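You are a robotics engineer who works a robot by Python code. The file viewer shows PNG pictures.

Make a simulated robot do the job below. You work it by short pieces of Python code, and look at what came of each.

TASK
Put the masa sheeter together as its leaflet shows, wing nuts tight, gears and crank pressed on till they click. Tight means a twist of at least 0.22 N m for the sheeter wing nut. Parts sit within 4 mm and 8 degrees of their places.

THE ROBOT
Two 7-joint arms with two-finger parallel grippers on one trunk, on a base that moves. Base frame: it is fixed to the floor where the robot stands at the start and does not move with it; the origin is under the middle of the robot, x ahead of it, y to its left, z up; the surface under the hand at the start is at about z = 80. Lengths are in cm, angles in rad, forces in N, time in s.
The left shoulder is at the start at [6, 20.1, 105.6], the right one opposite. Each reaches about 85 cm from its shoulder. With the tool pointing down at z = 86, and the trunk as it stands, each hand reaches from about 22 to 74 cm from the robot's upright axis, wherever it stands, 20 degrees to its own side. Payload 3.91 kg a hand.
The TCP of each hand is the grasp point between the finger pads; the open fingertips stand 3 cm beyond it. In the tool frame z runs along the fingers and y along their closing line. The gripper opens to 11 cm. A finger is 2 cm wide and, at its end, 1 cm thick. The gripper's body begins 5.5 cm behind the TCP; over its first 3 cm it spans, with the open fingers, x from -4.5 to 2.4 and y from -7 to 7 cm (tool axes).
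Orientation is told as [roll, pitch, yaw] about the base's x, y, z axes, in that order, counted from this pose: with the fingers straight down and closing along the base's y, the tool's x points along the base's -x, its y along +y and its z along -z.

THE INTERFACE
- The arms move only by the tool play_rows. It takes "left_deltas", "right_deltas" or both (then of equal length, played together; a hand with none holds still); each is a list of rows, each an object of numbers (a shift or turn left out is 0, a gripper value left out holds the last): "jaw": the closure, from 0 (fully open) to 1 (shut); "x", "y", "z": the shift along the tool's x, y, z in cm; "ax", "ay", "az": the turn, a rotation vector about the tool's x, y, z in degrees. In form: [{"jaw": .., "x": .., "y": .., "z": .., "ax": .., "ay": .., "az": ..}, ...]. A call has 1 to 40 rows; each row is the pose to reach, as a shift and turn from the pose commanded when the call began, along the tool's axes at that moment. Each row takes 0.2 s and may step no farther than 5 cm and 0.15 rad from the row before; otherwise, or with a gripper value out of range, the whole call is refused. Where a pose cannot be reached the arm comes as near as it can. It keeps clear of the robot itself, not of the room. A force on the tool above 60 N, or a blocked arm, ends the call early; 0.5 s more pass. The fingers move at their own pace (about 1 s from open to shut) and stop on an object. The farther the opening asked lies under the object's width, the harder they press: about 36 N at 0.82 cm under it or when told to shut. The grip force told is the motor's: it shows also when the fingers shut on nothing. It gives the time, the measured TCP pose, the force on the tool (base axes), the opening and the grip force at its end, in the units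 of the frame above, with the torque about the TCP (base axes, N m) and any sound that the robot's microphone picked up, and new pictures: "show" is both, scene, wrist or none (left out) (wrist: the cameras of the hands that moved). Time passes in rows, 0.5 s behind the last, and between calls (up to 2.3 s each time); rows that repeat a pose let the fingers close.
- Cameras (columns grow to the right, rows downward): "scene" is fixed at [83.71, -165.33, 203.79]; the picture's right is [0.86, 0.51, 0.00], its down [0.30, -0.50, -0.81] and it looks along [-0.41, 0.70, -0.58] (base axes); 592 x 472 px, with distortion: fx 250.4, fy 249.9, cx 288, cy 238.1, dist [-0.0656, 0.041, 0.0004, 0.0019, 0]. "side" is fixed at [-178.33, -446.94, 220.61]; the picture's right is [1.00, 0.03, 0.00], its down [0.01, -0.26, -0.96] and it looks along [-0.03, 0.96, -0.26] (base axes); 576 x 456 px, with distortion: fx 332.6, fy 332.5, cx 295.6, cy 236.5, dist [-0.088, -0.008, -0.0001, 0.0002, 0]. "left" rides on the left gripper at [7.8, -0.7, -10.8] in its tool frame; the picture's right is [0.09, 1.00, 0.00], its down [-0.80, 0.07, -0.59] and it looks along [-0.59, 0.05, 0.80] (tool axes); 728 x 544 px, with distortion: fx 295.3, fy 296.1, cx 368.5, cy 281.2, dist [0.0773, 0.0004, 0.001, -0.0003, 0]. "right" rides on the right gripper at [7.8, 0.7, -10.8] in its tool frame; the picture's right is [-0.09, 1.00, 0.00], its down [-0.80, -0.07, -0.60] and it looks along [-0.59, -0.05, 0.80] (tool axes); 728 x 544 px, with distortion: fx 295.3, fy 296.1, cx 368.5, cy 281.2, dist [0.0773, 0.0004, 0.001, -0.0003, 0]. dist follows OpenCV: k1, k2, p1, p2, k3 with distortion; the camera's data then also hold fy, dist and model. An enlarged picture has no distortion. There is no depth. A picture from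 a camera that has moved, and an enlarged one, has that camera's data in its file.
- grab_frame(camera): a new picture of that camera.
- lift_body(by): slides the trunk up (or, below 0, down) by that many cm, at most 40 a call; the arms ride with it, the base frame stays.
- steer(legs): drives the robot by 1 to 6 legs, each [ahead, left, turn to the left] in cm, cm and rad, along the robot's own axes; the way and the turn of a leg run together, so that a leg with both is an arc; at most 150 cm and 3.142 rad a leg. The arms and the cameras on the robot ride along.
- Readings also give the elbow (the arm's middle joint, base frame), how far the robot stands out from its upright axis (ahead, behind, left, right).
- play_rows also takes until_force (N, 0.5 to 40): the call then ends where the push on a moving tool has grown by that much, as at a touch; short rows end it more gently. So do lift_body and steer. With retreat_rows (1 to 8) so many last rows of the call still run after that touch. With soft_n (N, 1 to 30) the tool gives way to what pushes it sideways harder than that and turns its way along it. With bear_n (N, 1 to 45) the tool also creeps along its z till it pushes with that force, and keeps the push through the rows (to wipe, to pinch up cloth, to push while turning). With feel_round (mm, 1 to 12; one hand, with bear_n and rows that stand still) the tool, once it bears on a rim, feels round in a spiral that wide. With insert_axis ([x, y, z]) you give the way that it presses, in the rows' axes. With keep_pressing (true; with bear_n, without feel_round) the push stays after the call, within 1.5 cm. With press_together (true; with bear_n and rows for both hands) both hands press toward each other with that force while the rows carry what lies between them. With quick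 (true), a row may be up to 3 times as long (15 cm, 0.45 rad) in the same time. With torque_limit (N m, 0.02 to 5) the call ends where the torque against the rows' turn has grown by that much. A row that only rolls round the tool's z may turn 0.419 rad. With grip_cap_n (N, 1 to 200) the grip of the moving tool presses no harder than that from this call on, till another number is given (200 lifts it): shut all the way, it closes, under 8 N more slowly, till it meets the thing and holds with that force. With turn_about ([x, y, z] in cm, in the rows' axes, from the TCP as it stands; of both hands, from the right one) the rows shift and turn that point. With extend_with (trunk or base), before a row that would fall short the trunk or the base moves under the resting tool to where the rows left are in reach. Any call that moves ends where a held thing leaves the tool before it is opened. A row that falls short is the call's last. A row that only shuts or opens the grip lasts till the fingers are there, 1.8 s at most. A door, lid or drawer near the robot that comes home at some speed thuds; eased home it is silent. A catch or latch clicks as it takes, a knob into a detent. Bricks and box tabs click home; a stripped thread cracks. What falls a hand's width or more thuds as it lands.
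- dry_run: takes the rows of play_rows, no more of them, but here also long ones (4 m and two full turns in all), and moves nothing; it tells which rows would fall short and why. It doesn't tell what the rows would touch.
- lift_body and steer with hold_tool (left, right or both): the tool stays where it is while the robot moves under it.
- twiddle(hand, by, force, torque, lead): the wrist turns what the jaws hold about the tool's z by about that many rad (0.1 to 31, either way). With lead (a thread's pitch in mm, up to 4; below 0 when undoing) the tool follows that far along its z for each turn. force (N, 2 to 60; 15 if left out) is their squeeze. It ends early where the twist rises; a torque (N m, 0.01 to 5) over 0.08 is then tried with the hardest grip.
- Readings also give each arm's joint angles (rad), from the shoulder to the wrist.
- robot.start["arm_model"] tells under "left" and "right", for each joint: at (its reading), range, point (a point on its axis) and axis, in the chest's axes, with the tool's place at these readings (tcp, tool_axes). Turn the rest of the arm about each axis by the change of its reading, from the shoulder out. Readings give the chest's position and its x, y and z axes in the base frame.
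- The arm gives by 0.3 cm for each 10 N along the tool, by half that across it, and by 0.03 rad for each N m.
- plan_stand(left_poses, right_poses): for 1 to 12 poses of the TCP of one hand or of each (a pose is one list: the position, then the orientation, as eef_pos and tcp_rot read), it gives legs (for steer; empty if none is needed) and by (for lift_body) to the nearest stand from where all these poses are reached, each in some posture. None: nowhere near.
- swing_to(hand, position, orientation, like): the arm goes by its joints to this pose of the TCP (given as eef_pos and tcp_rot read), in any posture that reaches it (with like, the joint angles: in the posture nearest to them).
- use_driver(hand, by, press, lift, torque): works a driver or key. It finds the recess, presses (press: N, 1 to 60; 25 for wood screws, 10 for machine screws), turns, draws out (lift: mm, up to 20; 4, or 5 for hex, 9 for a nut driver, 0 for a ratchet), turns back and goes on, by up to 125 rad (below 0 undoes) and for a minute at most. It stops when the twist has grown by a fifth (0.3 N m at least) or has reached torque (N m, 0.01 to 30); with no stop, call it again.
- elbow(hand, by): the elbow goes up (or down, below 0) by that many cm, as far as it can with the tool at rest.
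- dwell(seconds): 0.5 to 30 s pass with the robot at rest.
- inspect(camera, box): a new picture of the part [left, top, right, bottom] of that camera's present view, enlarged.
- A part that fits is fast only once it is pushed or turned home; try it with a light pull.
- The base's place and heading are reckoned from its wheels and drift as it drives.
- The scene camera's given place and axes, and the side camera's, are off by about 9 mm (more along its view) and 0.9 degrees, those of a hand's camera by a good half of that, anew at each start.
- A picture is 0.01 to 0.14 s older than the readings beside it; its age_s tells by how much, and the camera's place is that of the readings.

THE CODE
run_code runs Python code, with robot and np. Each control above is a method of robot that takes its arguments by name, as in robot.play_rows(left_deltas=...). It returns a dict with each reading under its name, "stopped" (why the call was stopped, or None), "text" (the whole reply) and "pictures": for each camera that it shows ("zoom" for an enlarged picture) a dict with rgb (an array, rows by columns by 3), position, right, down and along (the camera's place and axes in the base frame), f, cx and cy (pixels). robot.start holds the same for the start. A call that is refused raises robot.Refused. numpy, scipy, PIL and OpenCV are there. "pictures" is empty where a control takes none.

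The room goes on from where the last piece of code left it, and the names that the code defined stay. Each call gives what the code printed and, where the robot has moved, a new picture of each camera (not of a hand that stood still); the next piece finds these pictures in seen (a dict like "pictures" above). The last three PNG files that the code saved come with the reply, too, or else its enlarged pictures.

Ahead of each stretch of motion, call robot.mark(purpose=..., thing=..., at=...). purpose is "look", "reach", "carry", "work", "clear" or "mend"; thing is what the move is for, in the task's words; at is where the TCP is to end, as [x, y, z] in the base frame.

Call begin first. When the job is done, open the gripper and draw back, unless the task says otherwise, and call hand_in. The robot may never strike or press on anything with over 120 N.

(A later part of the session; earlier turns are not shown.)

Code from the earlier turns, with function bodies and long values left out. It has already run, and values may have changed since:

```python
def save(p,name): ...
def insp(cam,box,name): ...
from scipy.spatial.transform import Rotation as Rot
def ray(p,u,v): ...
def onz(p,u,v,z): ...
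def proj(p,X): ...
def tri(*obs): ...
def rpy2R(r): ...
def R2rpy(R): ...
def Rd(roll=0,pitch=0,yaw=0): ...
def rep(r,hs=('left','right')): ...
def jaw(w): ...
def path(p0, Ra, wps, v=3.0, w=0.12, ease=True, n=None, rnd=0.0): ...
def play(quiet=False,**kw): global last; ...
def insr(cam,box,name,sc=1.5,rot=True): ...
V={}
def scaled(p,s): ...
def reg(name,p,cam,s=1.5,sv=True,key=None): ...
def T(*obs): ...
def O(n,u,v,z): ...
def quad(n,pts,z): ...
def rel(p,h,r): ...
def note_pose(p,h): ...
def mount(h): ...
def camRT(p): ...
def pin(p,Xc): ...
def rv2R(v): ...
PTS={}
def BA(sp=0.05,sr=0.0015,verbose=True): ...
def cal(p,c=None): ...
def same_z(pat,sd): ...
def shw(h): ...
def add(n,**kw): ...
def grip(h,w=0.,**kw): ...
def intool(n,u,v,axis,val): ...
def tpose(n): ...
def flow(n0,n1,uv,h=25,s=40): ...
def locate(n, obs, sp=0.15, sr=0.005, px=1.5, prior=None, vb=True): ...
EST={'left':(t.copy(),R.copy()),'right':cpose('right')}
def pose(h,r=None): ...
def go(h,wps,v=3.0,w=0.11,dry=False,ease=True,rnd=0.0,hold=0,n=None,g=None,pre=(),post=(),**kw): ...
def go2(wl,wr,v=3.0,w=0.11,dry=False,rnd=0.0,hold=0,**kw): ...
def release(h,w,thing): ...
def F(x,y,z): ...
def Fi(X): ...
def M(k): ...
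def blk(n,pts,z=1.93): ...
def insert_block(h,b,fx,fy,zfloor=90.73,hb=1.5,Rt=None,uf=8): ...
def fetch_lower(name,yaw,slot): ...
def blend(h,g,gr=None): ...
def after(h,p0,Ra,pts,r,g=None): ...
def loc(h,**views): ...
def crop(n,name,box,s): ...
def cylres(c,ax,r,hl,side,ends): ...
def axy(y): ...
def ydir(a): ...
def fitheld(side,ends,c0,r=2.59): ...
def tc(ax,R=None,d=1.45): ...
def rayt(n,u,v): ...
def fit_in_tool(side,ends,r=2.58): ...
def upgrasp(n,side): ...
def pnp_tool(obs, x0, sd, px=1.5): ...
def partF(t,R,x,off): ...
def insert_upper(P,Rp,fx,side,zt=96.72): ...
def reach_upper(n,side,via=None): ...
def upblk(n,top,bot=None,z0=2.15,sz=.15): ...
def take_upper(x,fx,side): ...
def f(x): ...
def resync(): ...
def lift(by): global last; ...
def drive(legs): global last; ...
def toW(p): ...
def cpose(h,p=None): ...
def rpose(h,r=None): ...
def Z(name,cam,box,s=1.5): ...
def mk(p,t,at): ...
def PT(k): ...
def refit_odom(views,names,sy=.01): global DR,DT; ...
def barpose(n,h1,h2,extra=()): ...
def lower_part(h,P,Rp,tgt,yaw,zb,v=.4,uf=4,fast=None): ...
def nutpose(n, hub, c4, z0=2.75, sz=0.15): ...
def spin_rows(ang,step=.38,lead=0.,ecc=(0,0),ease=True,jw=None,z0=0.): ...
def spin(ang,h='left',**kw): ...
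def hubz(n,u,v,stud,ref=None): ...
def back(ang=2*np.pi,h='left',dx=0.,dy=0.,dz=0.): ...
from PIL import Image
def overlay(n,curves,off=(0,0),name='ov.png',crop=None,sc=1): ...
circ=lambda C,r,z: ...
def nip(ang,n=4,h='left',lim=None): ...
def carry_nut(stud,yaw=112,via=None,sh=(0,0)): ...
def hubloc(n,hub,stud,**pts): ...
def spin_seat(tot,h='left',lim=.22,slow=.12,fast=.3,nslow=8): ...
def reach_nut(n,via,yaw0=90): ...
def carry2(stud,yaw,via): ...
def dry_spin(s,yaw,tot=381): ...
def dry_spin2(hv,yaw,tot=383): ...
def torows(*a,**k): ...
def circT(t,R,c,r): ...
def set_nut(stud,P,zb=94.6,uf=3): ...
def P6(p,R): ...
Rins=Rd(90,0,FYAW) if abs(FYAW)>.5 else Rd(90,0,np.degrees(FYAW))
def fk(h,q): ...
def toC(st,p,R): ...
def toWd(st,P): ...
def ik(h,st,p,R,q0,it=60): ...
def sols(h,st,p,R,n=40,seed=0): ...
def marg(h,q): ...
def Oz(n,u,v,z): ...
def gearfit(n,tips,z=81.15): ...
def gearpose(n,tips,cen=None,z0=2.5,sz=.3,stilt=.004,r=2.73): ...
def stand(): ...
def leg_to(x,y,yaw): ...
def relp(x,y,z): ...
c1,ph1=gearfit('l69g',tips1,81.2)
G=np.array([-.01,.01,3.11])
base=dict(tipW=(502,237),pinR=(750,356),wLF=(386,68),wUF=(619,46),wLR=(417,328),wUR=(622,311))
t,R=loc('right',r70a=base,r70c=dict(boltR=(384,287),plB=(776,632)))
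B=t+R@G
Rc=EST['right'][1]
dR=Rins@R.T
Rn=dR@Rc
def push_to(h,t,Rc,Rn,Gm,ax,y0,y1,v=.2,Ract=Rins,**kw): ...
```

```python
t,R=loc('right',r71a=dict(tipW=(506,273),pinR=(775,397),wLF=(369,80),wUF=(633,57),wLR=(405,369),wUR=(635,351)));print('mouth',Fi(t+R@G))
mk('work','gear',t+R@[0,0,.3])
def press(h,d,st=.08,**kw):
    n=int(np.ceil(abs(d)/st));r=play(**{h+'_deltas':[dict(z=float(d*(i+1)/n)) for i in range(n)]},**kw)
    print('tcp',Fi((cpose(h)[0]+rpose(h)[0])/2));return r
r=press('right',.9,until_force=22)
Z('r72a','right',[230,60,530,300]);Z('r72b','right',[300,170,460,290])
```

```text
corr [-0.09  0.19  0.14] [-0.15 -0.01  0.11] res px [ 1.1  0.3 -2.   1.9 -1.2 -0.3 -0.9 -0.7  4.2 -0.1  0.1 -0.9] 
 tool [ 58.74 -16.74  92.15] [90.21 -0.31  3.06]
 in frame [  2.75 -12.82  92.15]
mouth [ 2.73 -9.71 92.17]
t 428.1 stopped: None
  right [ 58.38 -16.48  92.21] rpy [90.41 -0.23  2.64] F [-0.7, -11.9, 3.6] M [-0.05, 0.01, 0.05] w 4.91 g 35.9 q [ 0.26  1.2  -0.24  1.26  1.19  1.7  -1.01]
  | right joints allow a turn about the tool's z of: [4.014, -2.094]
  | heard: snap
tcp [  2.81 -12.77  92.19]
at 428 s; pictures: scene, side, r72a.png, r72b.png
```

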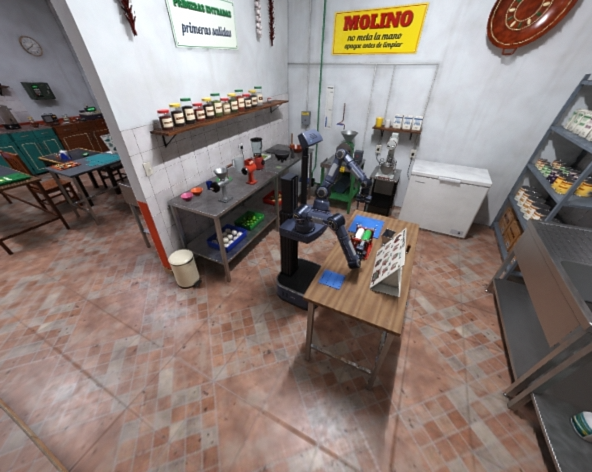

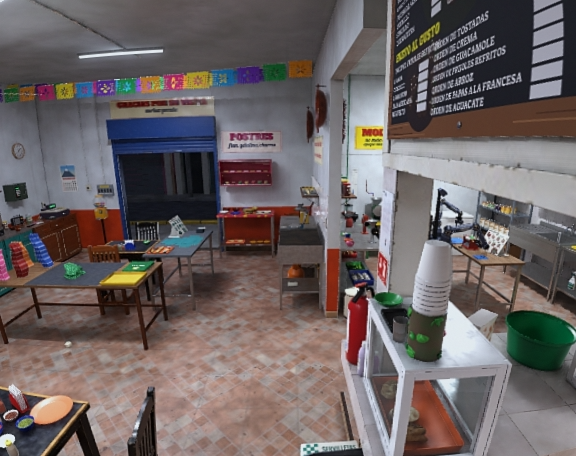

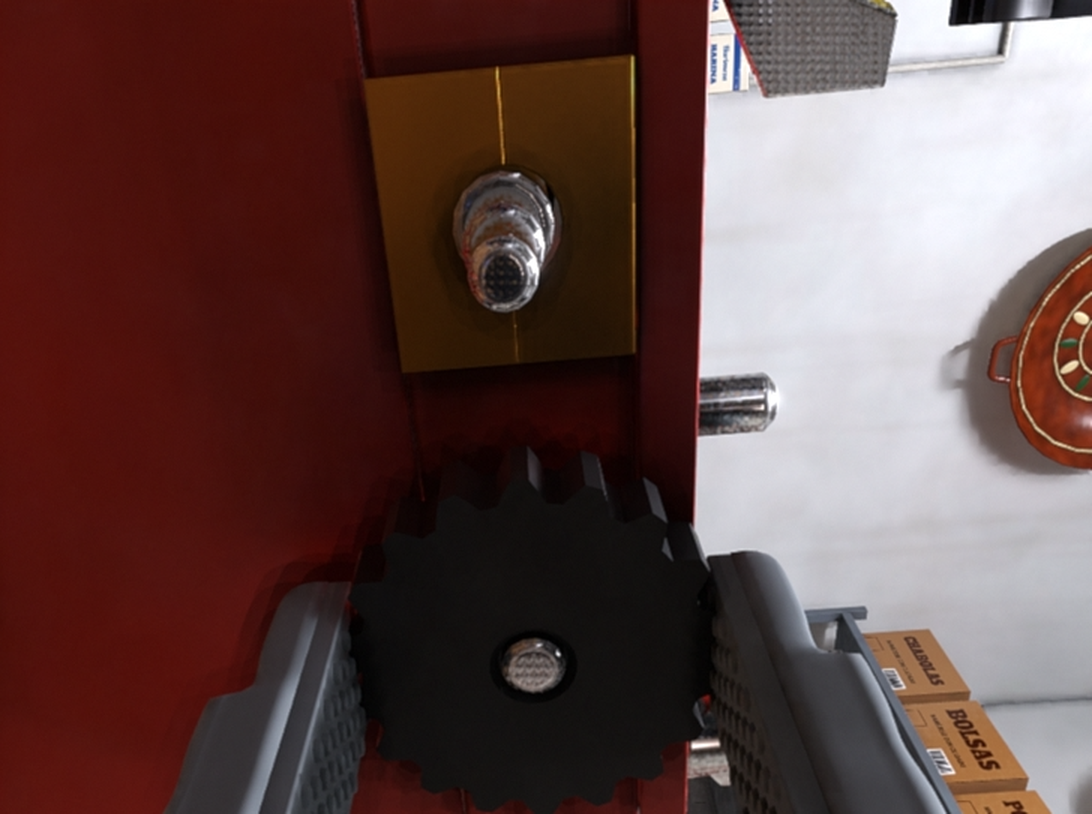

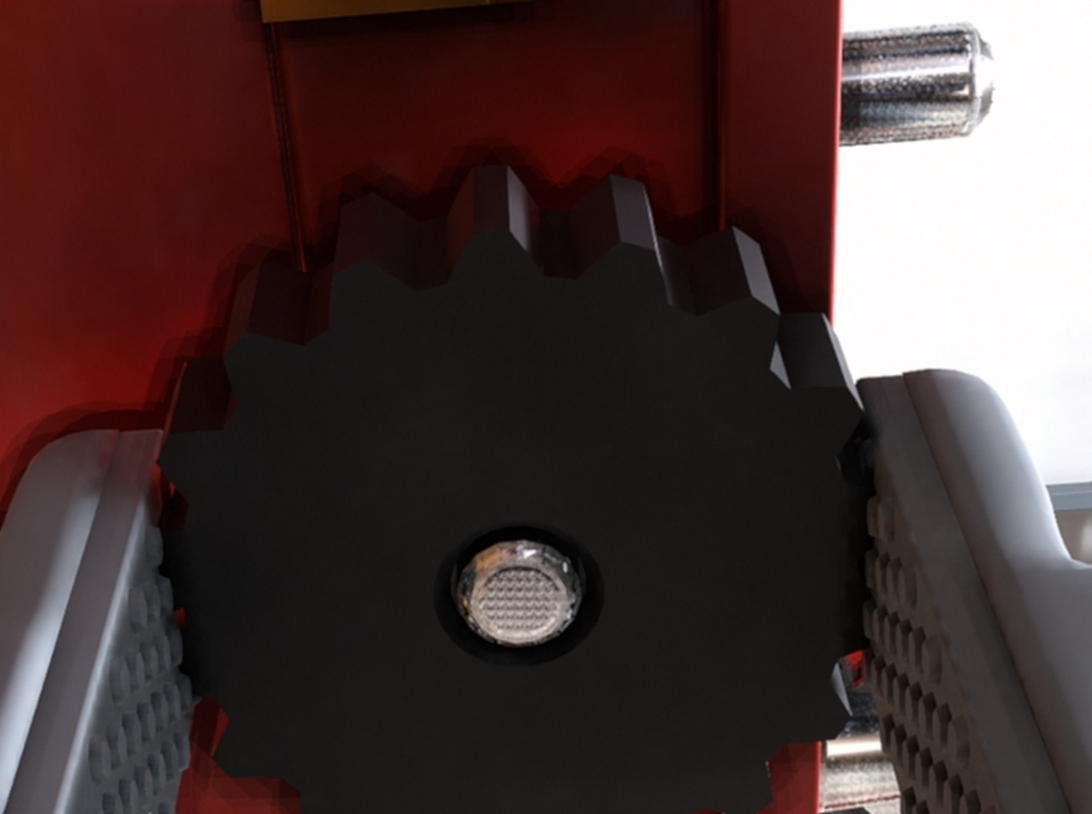

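```python
r=press('right',-1.0,st=.25)
Z('r73b','right',[300,170,460,290])
```

```text
t 429.2 stopped: None
  right [ 58.48 -16.55  92.23] rpy [90.41 -0.17  2.75] F [0.6, 2.2, 2.4] M [-0.07, 0.0, -0.03] w 4.91 g 35.7 q [ 0.27  1.2  -0.24  1.25  1.18  1.7  -1.  ]
  | right joints allow a turn about the tool's z of: [4.014, -2.094]
tcp [  2.85 -12.89  92.15]
at 429 s; pictures: scene, side, r73b.png
```

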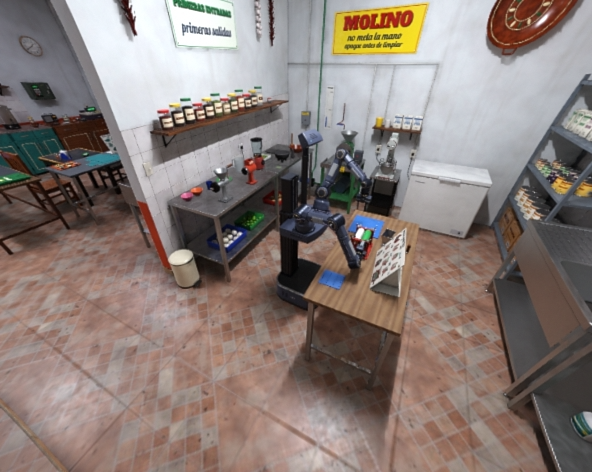

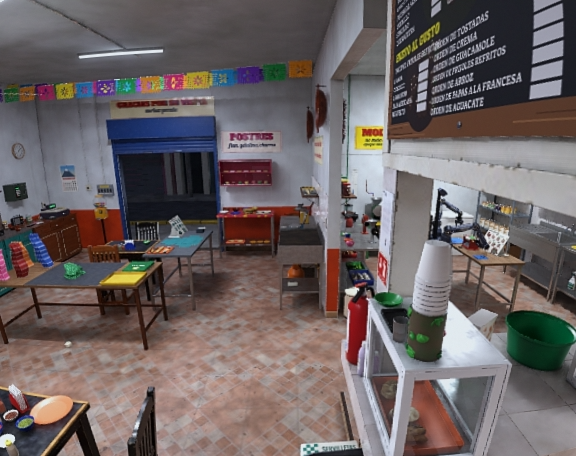

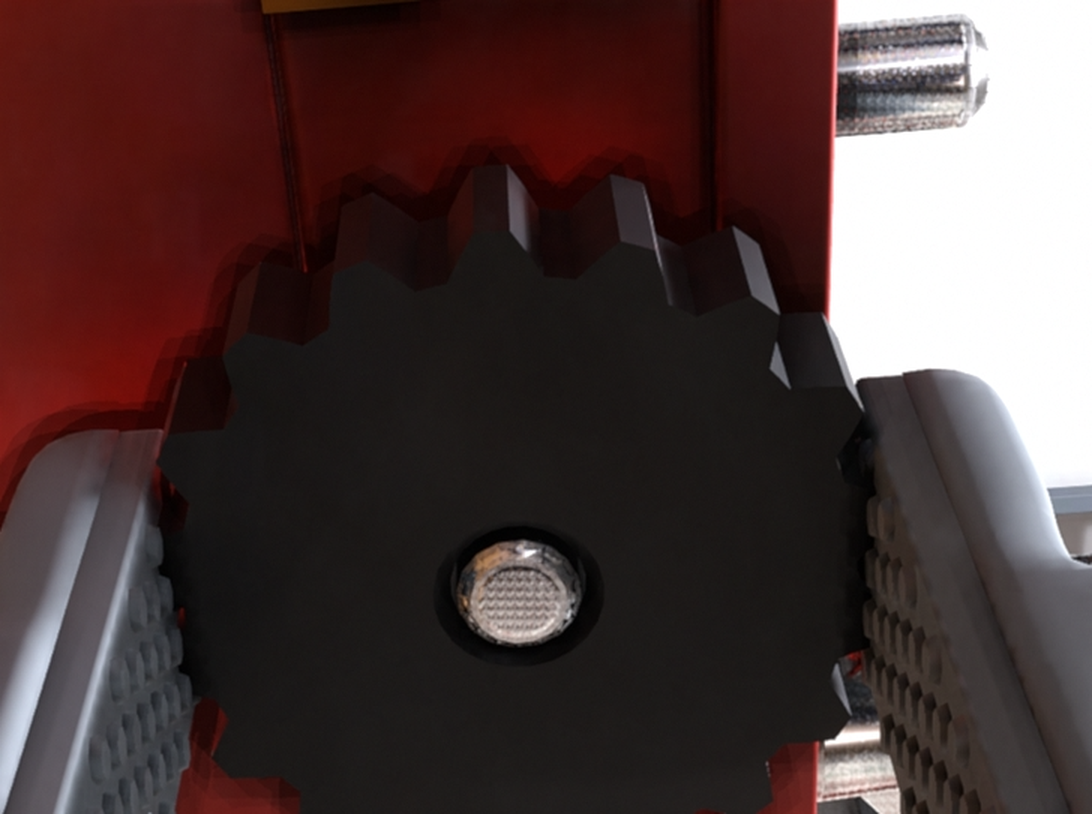

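```python
r=press('right',-.22,st=.11)
Z('r74b','right',[300,170,460,290])
print(c1,ph1)
```

```text
t 430.0 stopped: None
  right [ 58.44 -16.86  92.15] rpy [90.41 -0.17  2.75] F [0.1, 3.5, 3.2] M [-0.07, -0.02, -0.02] w 4.91 g 35.4 q [ 0.27  1.2  -0.24  1.25  1.18  1.71 -1.  ]
  | right joints allow a turn about the tool's z of: [4.014, -2.094]
tcp [  2.82 -13.14  92.21]
[41.16 -3.69] 16.587135800246912
at 430 s; pictures: scene, side, r74b.png
```

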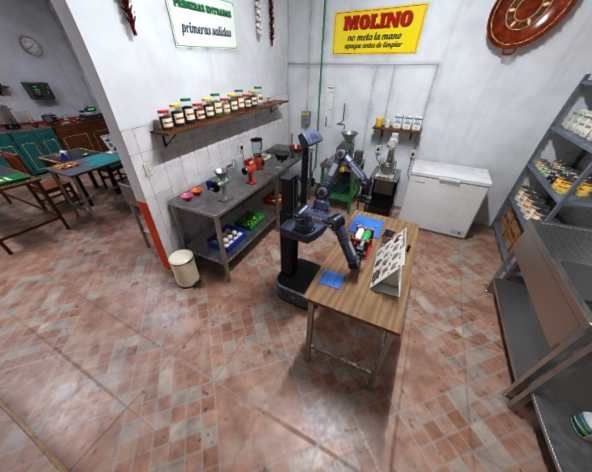

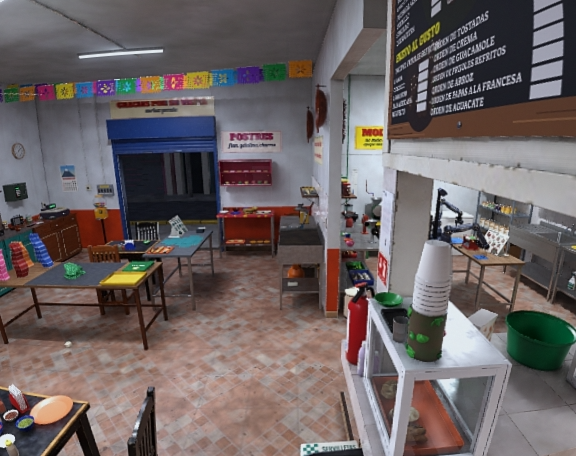

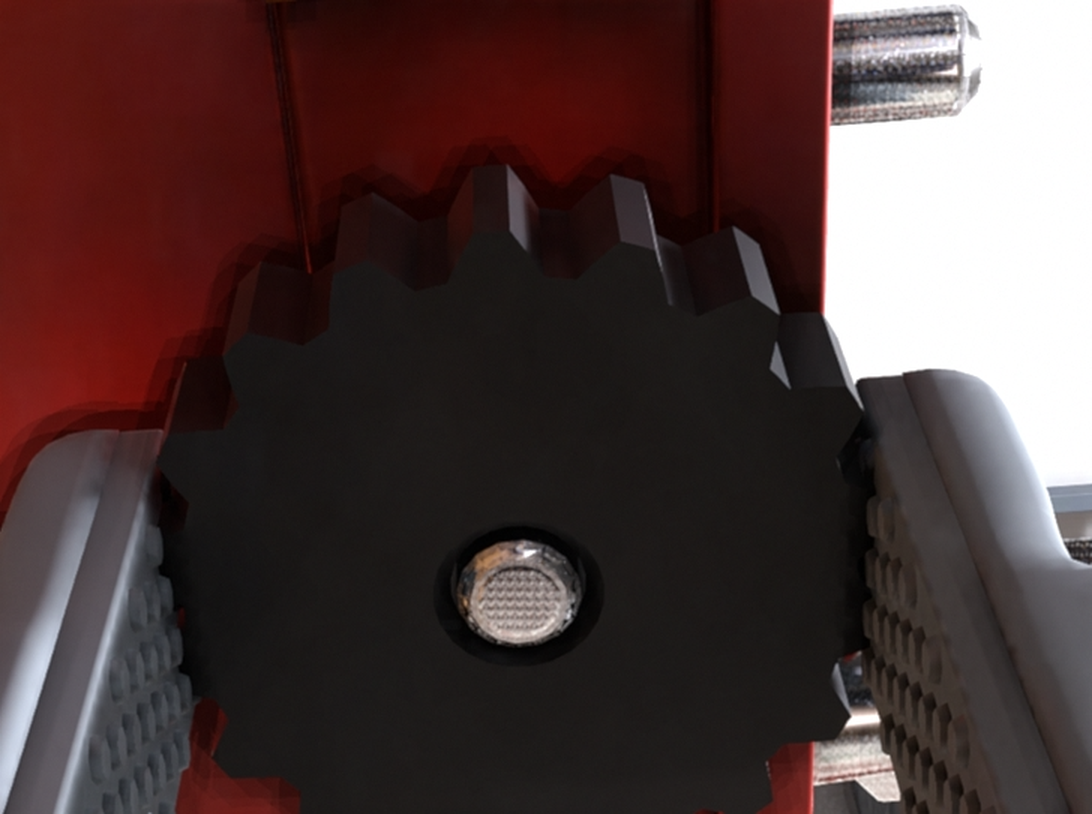

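```python
mk('clear','gear',F(2.8,-18,92.5));r=grip('right',6.6,quiet=True);print(r['right_force']);resync();t,R=EST['right'];print(Fi(t),np.degrees(R2rpy(R)))
Z('r75a','right',[230,60,530,300])
Rg=Rd(0,0,6.6);g=np.array([*c1,83.7])
wp=[(t+R@[0,0,-4],R),([50,-24,96],Rd(58,0,4),7.0),([41.5,-16,97],Rd(15,0,6)),([g[0]-.3,g[1]-1,92],Rg),([g[0],g[1],87.5],Rg),(g,Rg)]
d=go('right',wp,v=3.,w=.13,rnd=.8,dry=True)
if 'every row' in d['text']:
    mk('reach','gear',g-[0,0,.6]);r=go('right',wp,v=3.,w=.13,rnd=.8);Z('r76a','right',[270,175,470,325])
```

```text
[0.2, 1.2, 0.3]
[  2.82 -13.17  92.18] [90.31 -0.23  2.95]
21 every row is in reach
t 436.4 stopped: None
  right [40.77 -3.4  83.94] rpy [0.   0.46 6.13] F [-0.2, 0.9, 0.1] M [-0.01, 0.02, -0.01] w 7.05 g 0.0 q [-0.98  1.08 -0.57  2.02  0.59  0.41 -0.05]
  | right joints allow a turn about the tool's z of: [3.491, -4.363]
  est [41.13 -3.65 83.81] [0.01 0.24 6.45]
at 436 s; pictures: scene, right, side, r75a.png, r76a.png
```

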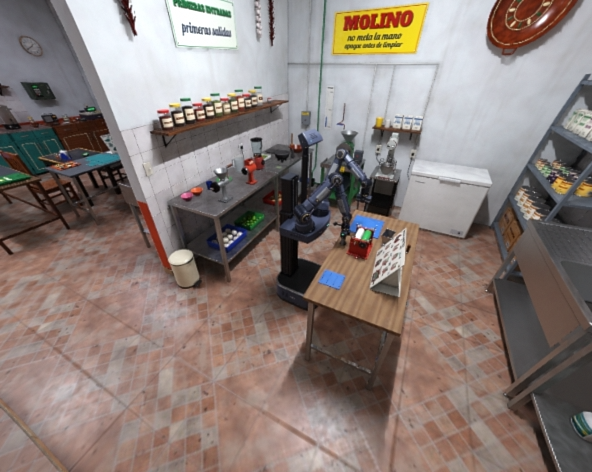

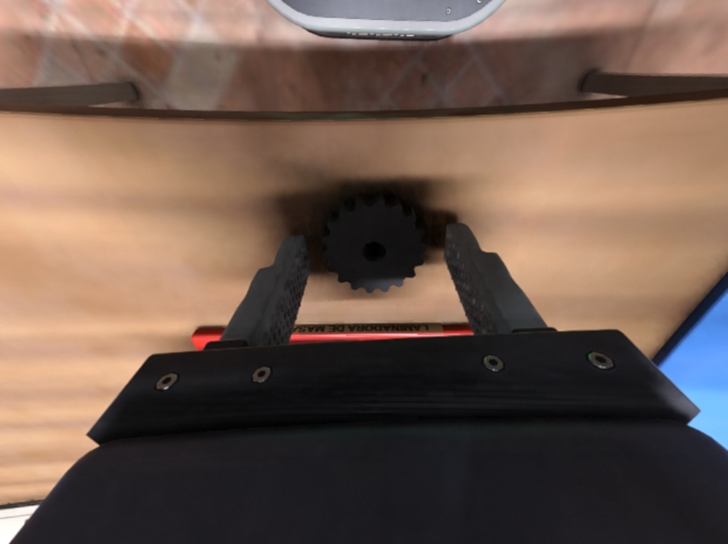

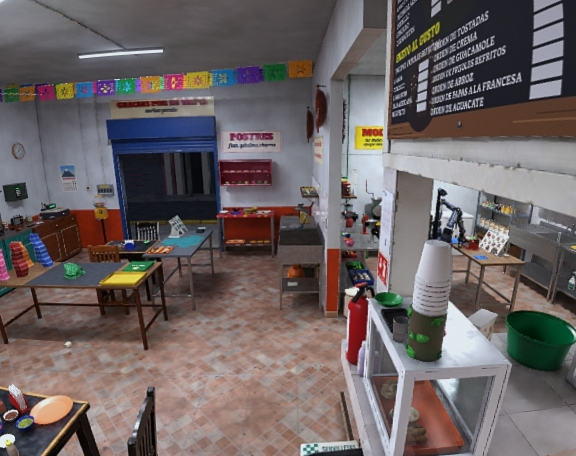

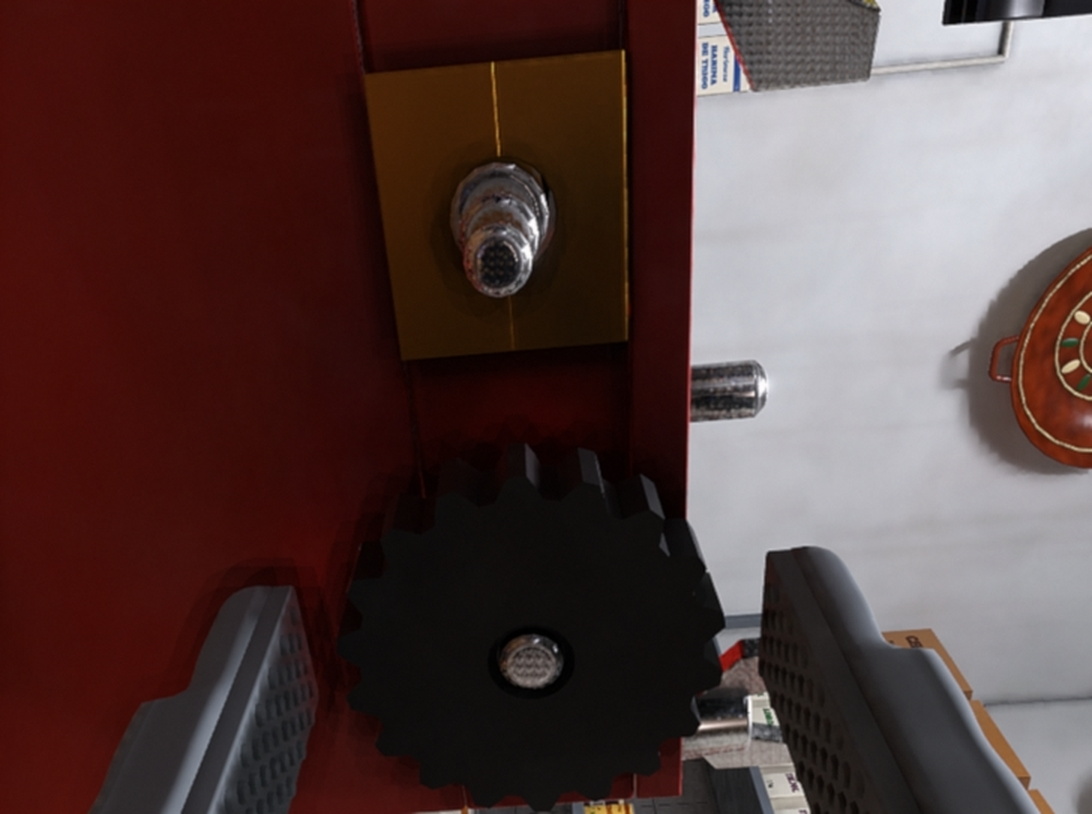

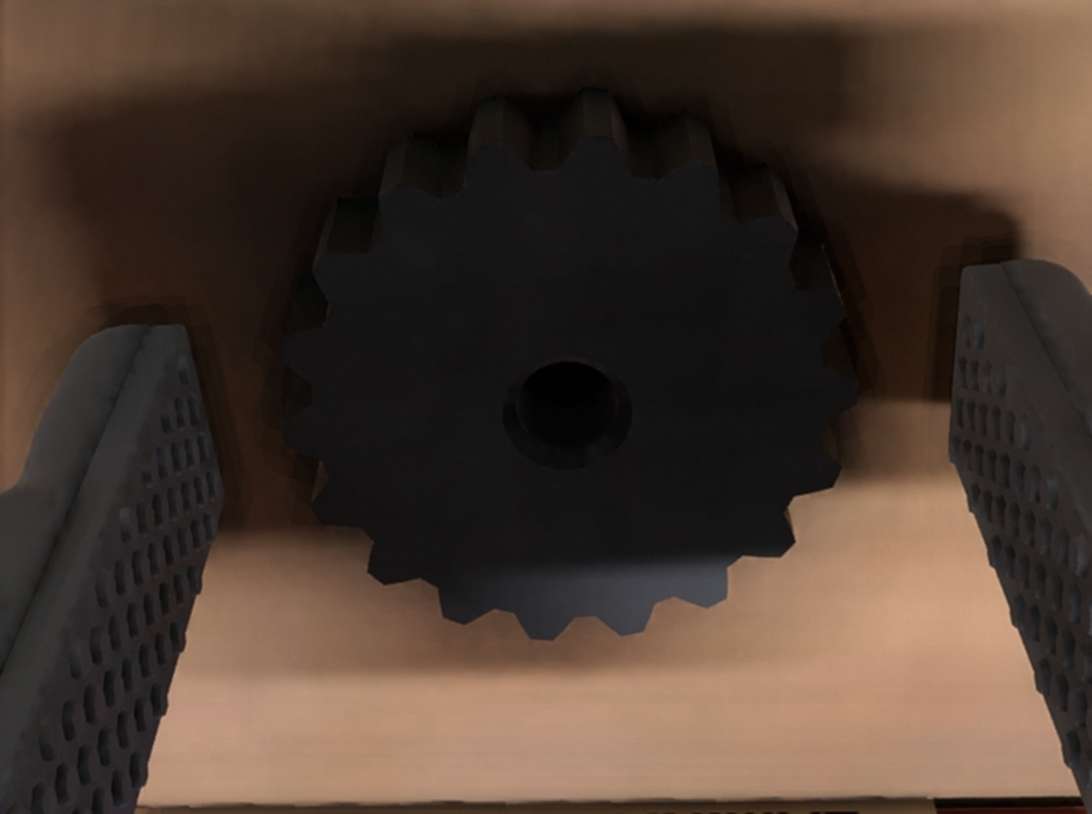

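```python
def bright(n,g=.5,name='br.png'):
    im=V[n]['rgb'].astype(float)/255;Image.fromarray((np.clip(im**g*1.15,0,1)*255).astype(np.uint8)).save(name)
bright('r76a')
```

```text
at 436 s; pictures: br.png
```

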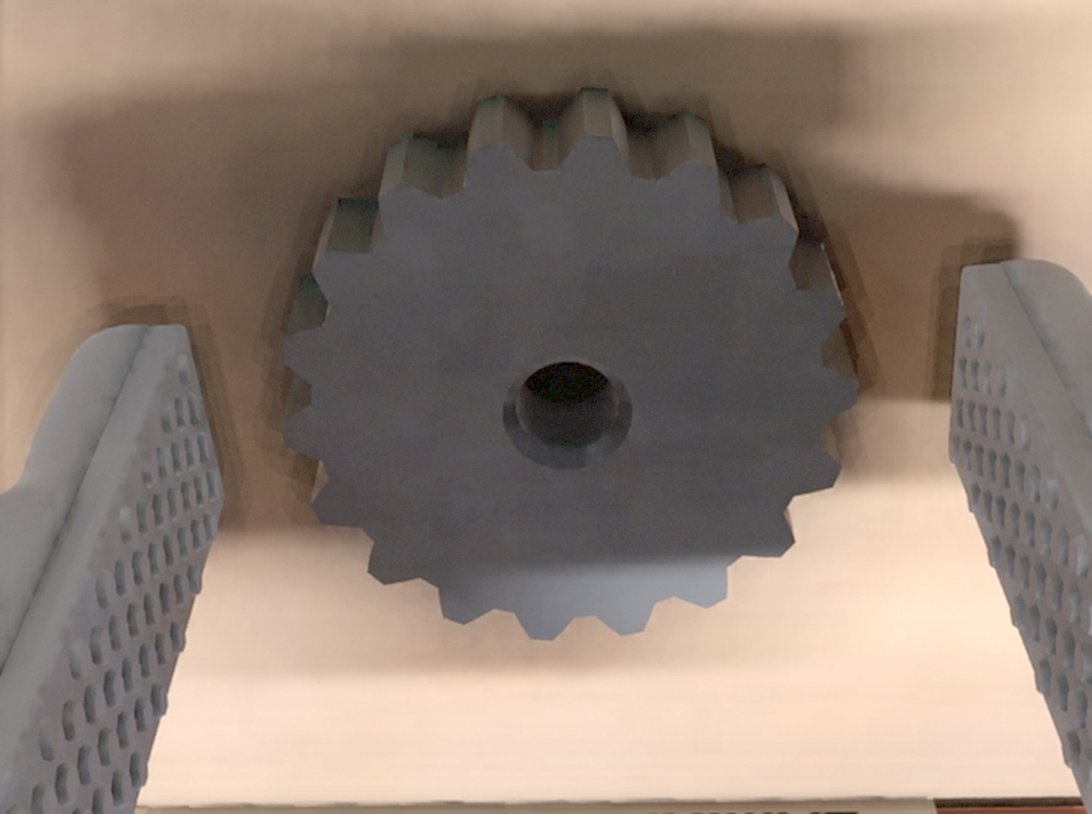

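```python
tl=[(599,138),(705,164),(790,224),(841,304),(858,393),(838,478),(788,550),(717,603),(633,634),(543,640),(454,621),(376,578),(317,516),(284,437),(284,350),(319,262),(393,189),(490,148)]
x=gearpose('r76a',{k+.5:uv for k,uv in enumerate(tl)},(568,413))
t,R=EST['right'];sh=np.array([x[0],x[1],x[2]-1.91]);assert .4<sh[2]<1.1
rows=[dict(x=sh[0]*.7,y=sh[1]*.7,z=sh[2]*.55,jaw=jaw(6.5)),dict(x=sh[0],y=sh[1],z=sh[2],jaw=jaw(6.2)),dict(x=sh[0],y=sh[1],z=sh[2],jaw=jaw(3.8))]
r=play(right_deltas=[{k:float(v) for k,v in q.items()} for q in rows]);EST['right']=(t+R@sh,R)
Z('r77a','right',[270,175,470,325]);bright('r77a')
```

```text
part in tool [-0.14 -0.09  2.75] [ 0.1  -0.17 -0.33] res [ 0.7 -0.4  0.7  1.3  0.4  0.6  1.4  0.7 -0.3 -0.  -0.2 -0.4  0.6 -0.4  0.6 -0.3 -0.2 -0.8 -0.5 -0.7  0.4 -0.3  0.6  0.5  0.1 -0.7 -0.2 -1.  -0.7 -1.8  0.3
  0.5 -2.5  2.3 -1.3 -1.1  0.1  1.7]
t 437.6 stopped: None
  right [40.94 -3.64 83.  ] rpy [0.06 0.17 6.25] F [0.0, -1.1, 2.4] M [-0.02, 0.04, 0.02] w 4.87 g 36.0 q [-0.95  1.1  -0.56  2.01  0.59  0.38 -0.07]
  | right joints allow a turn about the tool's z of: [3.491, -4.363]
at 438 s; pictures: scene, right, side, r77a.png, br.png
```

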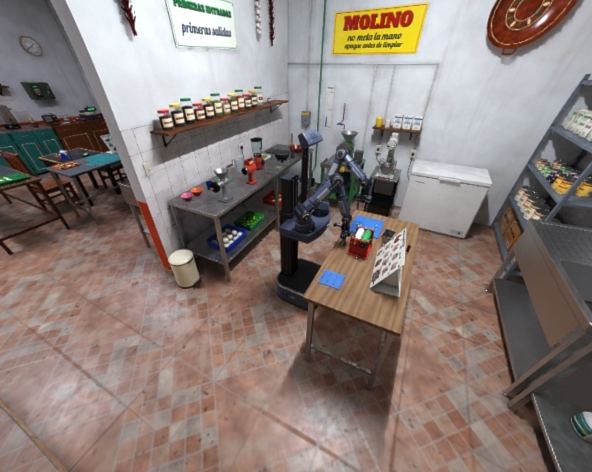

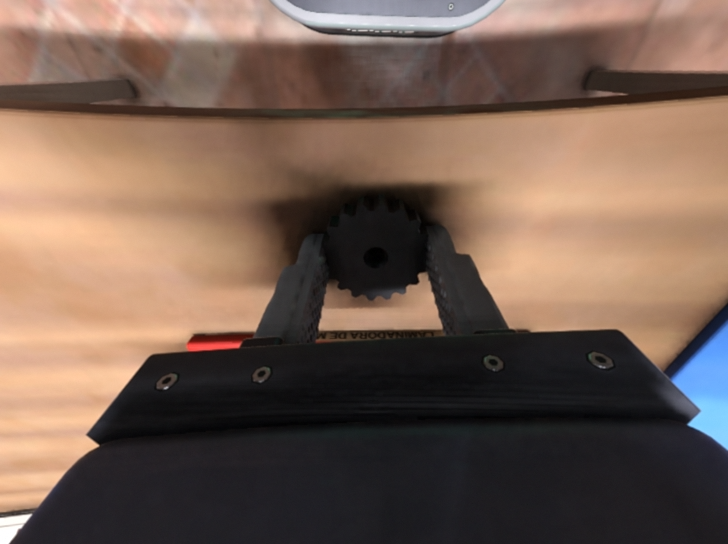

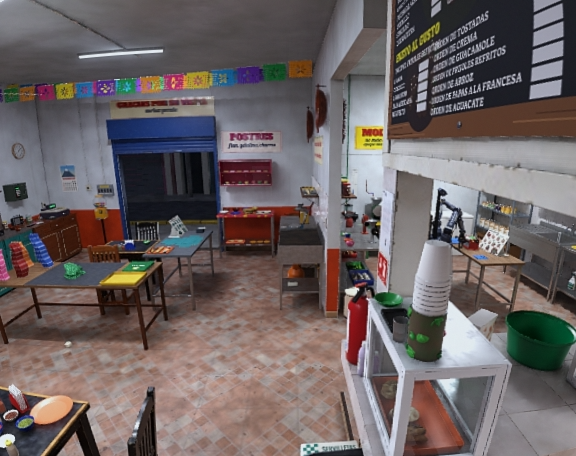

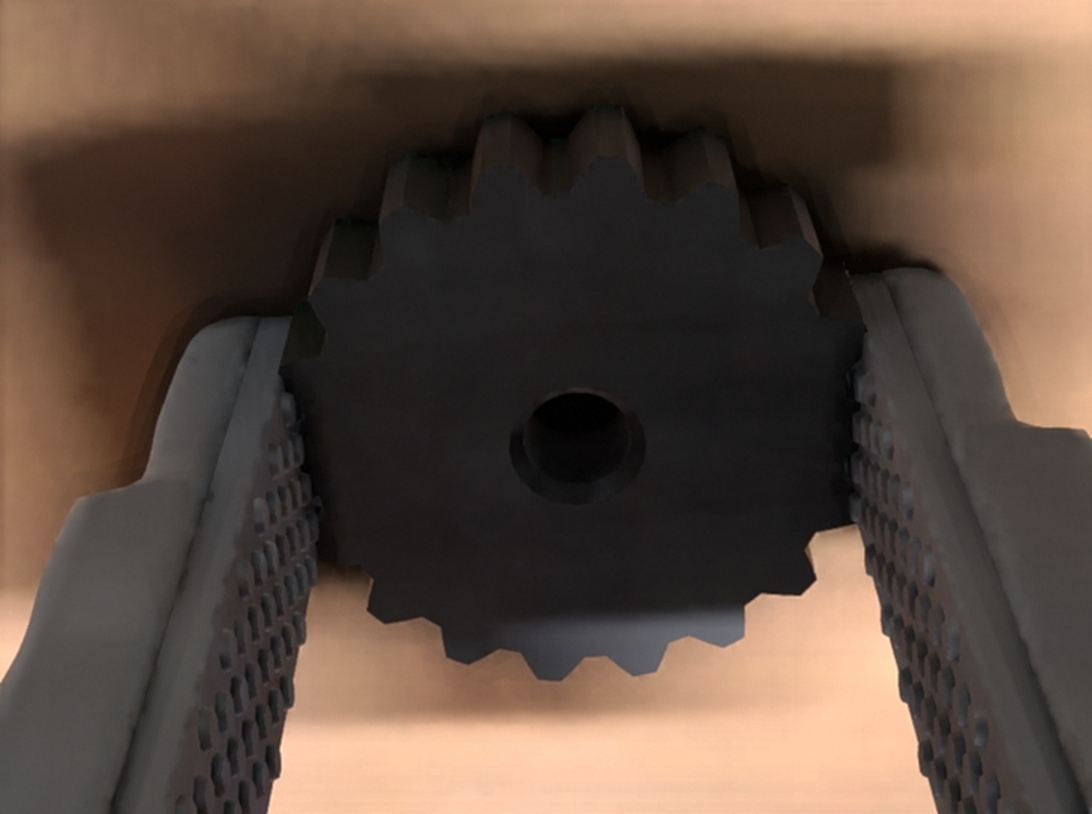

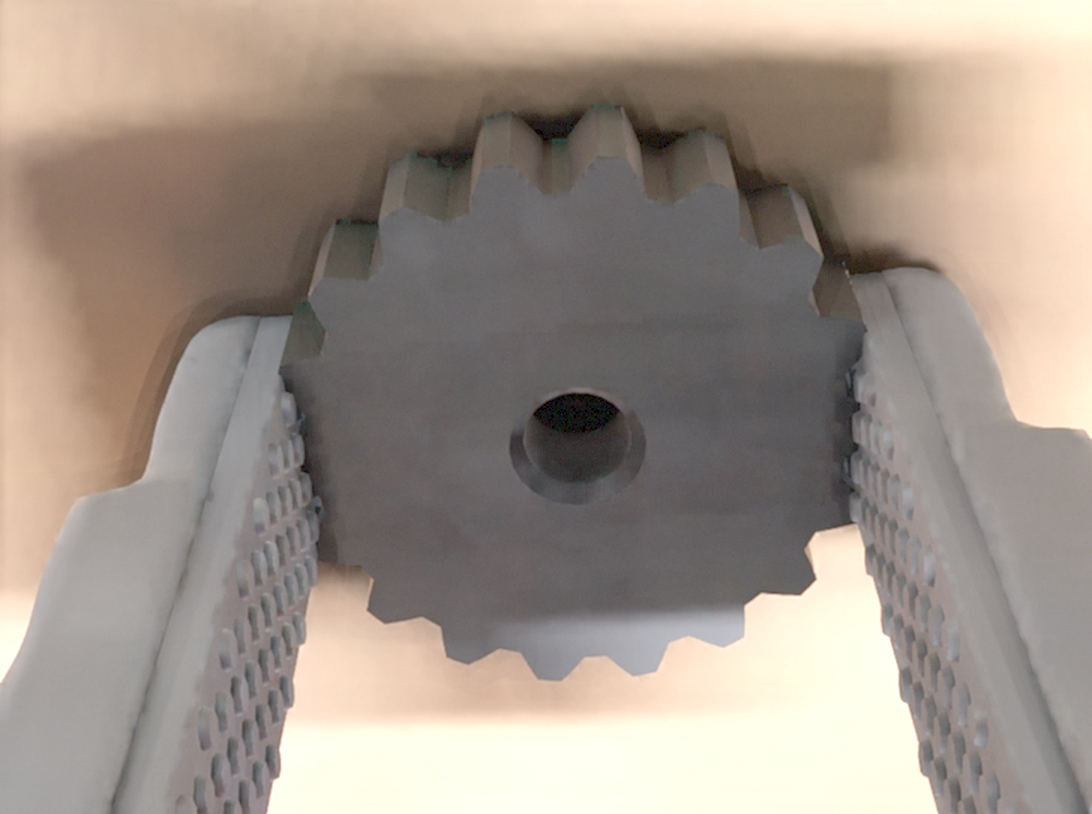

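```python
tp={.5:(611,156),1.5:(724,185),2.5:(813,247),6.5:(809,587),7.5:(734,642),8.5:(646,674),9.5:(552,680),10.5:(457,660),11.5:(376,617),15.5:(314,289),16.5:(392,212),17.5:(496,167)}
xg=gearpose('r77a',tp,(578,445),z0=1.9);G=np.array([xg[0],xg[1],xg[2]+1.2])
t,R=EST['right'];mk('carry','gear',F(-2.68,-12.8,92.2))
wp=[(t+[0,0,4],R),(t+[-.3,-1.5,9],R),([41.3,-16,96],Rd(20,0,6)),([48.5,-25,94.5],Rd(65,0,4)),(F(-2.68,-19,92.3),Rd(88,0,2.6)),(F(-2.68,-16.4,92.2),Rins)]
d=go('right',wp,v=3.,w=.13,rnd=.8,dry=True);assert 'every row' in d['text']
r=go('right',wp,v=3.,w=.13,rnd=.8)
Z('r78a','right',[230,100,530,340]);Z('r78b','right',[40,100,300,340])
```

```text
part in tool [0.03 0.   1.88] [ 0.03 -0.15 -0.43] res [ 1.1  0.3  0.6  0.4  1.   0.7  0.7 -0.5  0.6 -0.6 -0.6 -1.1 -1.5 -0.7  1.   0.2  0.2 -0.3  0.8 -1.  -2.   1.2 -1.8 -0.7 -0.1  1.7]
19 every row is in reach
t 442.6 stopped: None
  right [ 53.19 -20.56  92.08] rpy [90.13 -0.11  2.58] F [0.1, -0.5, -0.2] M [0.02, 0.0, 0.0] w 4.87 g 35.8 q [ 0.35  1.11 -0.25  1.43  1.08  1.72 -1.13]
  | right joints allow a turn about the tool's z of: [4.189, -3.142]
  est [ 53.49 -20.67  92.11] [90.04 -0.03  2.64]
at 443 s; pictures: scene, right, side, r78a.png, r78b.png
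```

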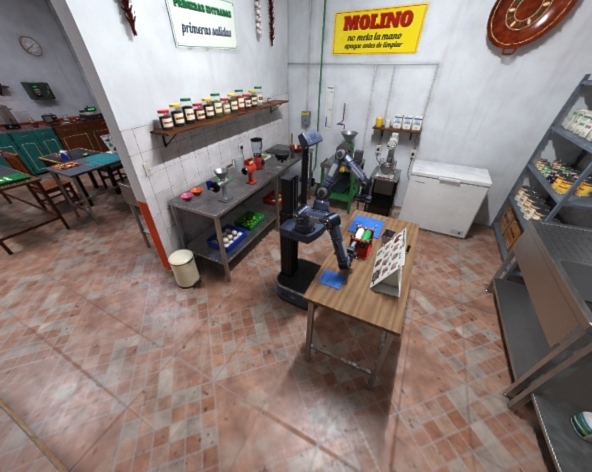

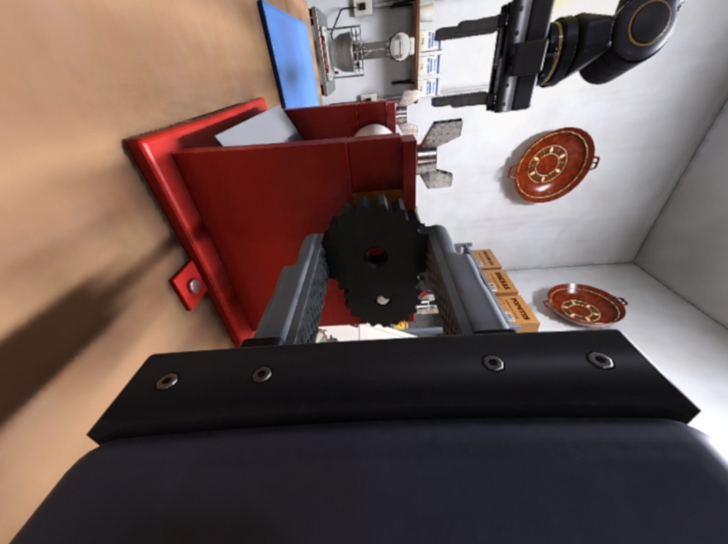

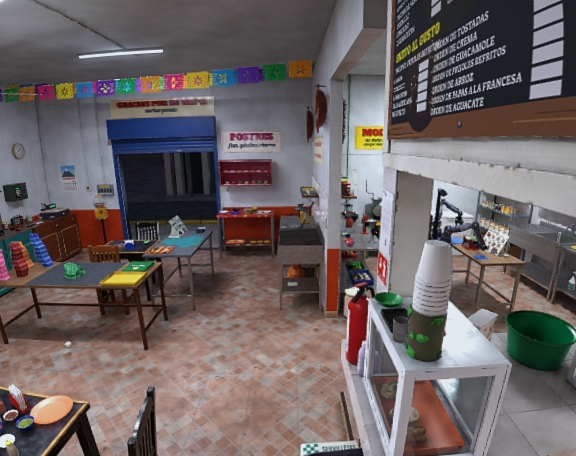

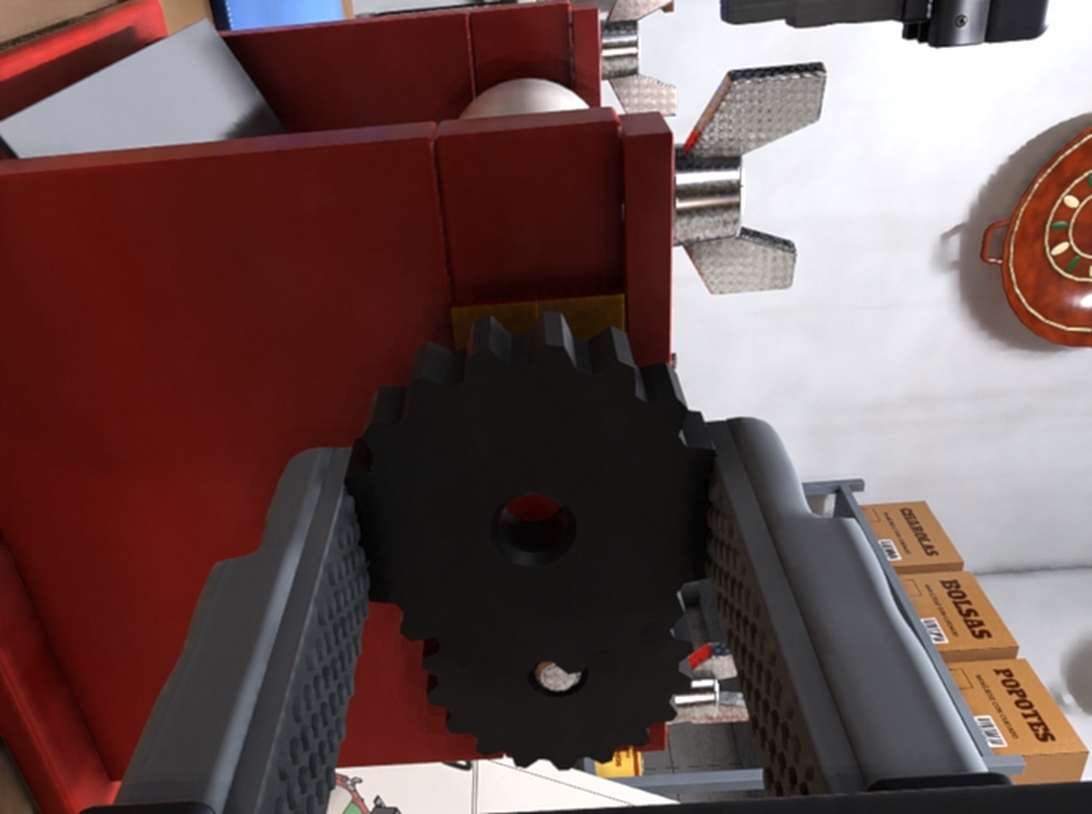

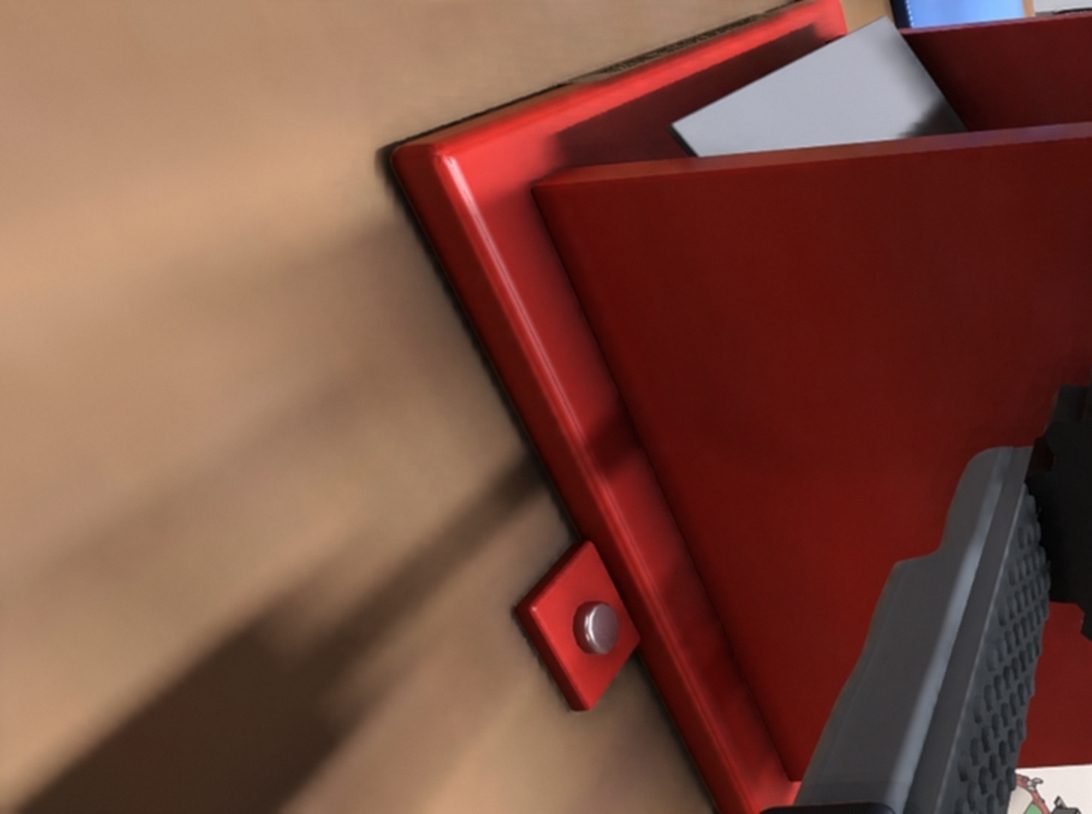

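```python
t,R=loc('right',r78a=dict(bRFo=(672,132),bRFi=(661,114),wLF=(452,309),wUF=(624,294),bRBo=(665,750)),r78b=dict(boltR=(602,627),plB=(790,780)));B=t+R@G;print('bore mouth',Fi(B))
o,d=ray(cal('r78a'),558,677);o=Fi(o);d=rv2R([0,0,-np.radians(2.6)])@d;print('rear tip',o+d*(2.76-o[0])/d[0])
Rc=EST['right'][1];dR=Rins@R.T;Rn=dR@Rc;print('turn',np.degrees(Rot.from_matrix(dR).as_rotvec()))
print(Fi(T(('r78b',532,186),('r69b',523,128))[0]))
```

```text
corr [-0.06  0.11 -0.13] [ 0.05 -0.27  0.  ] res px [ 1.1 -1.2 -1.4 -4.6 -0.1  0.8 -0.7  1.3 -3.1  3.3  3.6 -0.3  0.2  0.4] 
 tool [ 53.44 -20.58  91.97] [90.16 -0.33  2.76]
 in frame [ -2.72 -16.41  91.97]
bore mouth [ -2.76 -13.33  91.98]
rear tip [  2.76 -11.21  92.2 ]
turn [-0.18  0.32 -0.16]
[-6.87 -9.08 81.04]
at 443 s; pictures: none, as the robot has not moved
```

```python
PTS['plF']=F(-6.87,-9.08,81.04)
r=push_to('right',t,Rc,Rn,G,(-2.675,92.19),-12.85,-9.8,v=.22,until_force=6)
Z('r79a','right',[230,100,530,340]);Z('r79b','right',[300,200,460,320]);bright('r79b')
```

```text
t 445.9 stopped: None
  right [ 53.08 -17.02  92.25] rpy [89.9   0.17  2.18] F [0.3, -0.3, -1.7] M [-0.07, -0.01, -0.01] w 4.87 g 36.3 q [ 0.3   1.1  -0.22  1.5   1.12  1.64 -1.14]
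  | right joints allow a turn about the tool's z of: [4.189, -3.142]
measured tcp [ -2.6  -13.04  92.21] mouth y -9.96 15 rows
at 446 s; pictures: scene, right, side, r79a.png, r79b.png, br.png
```

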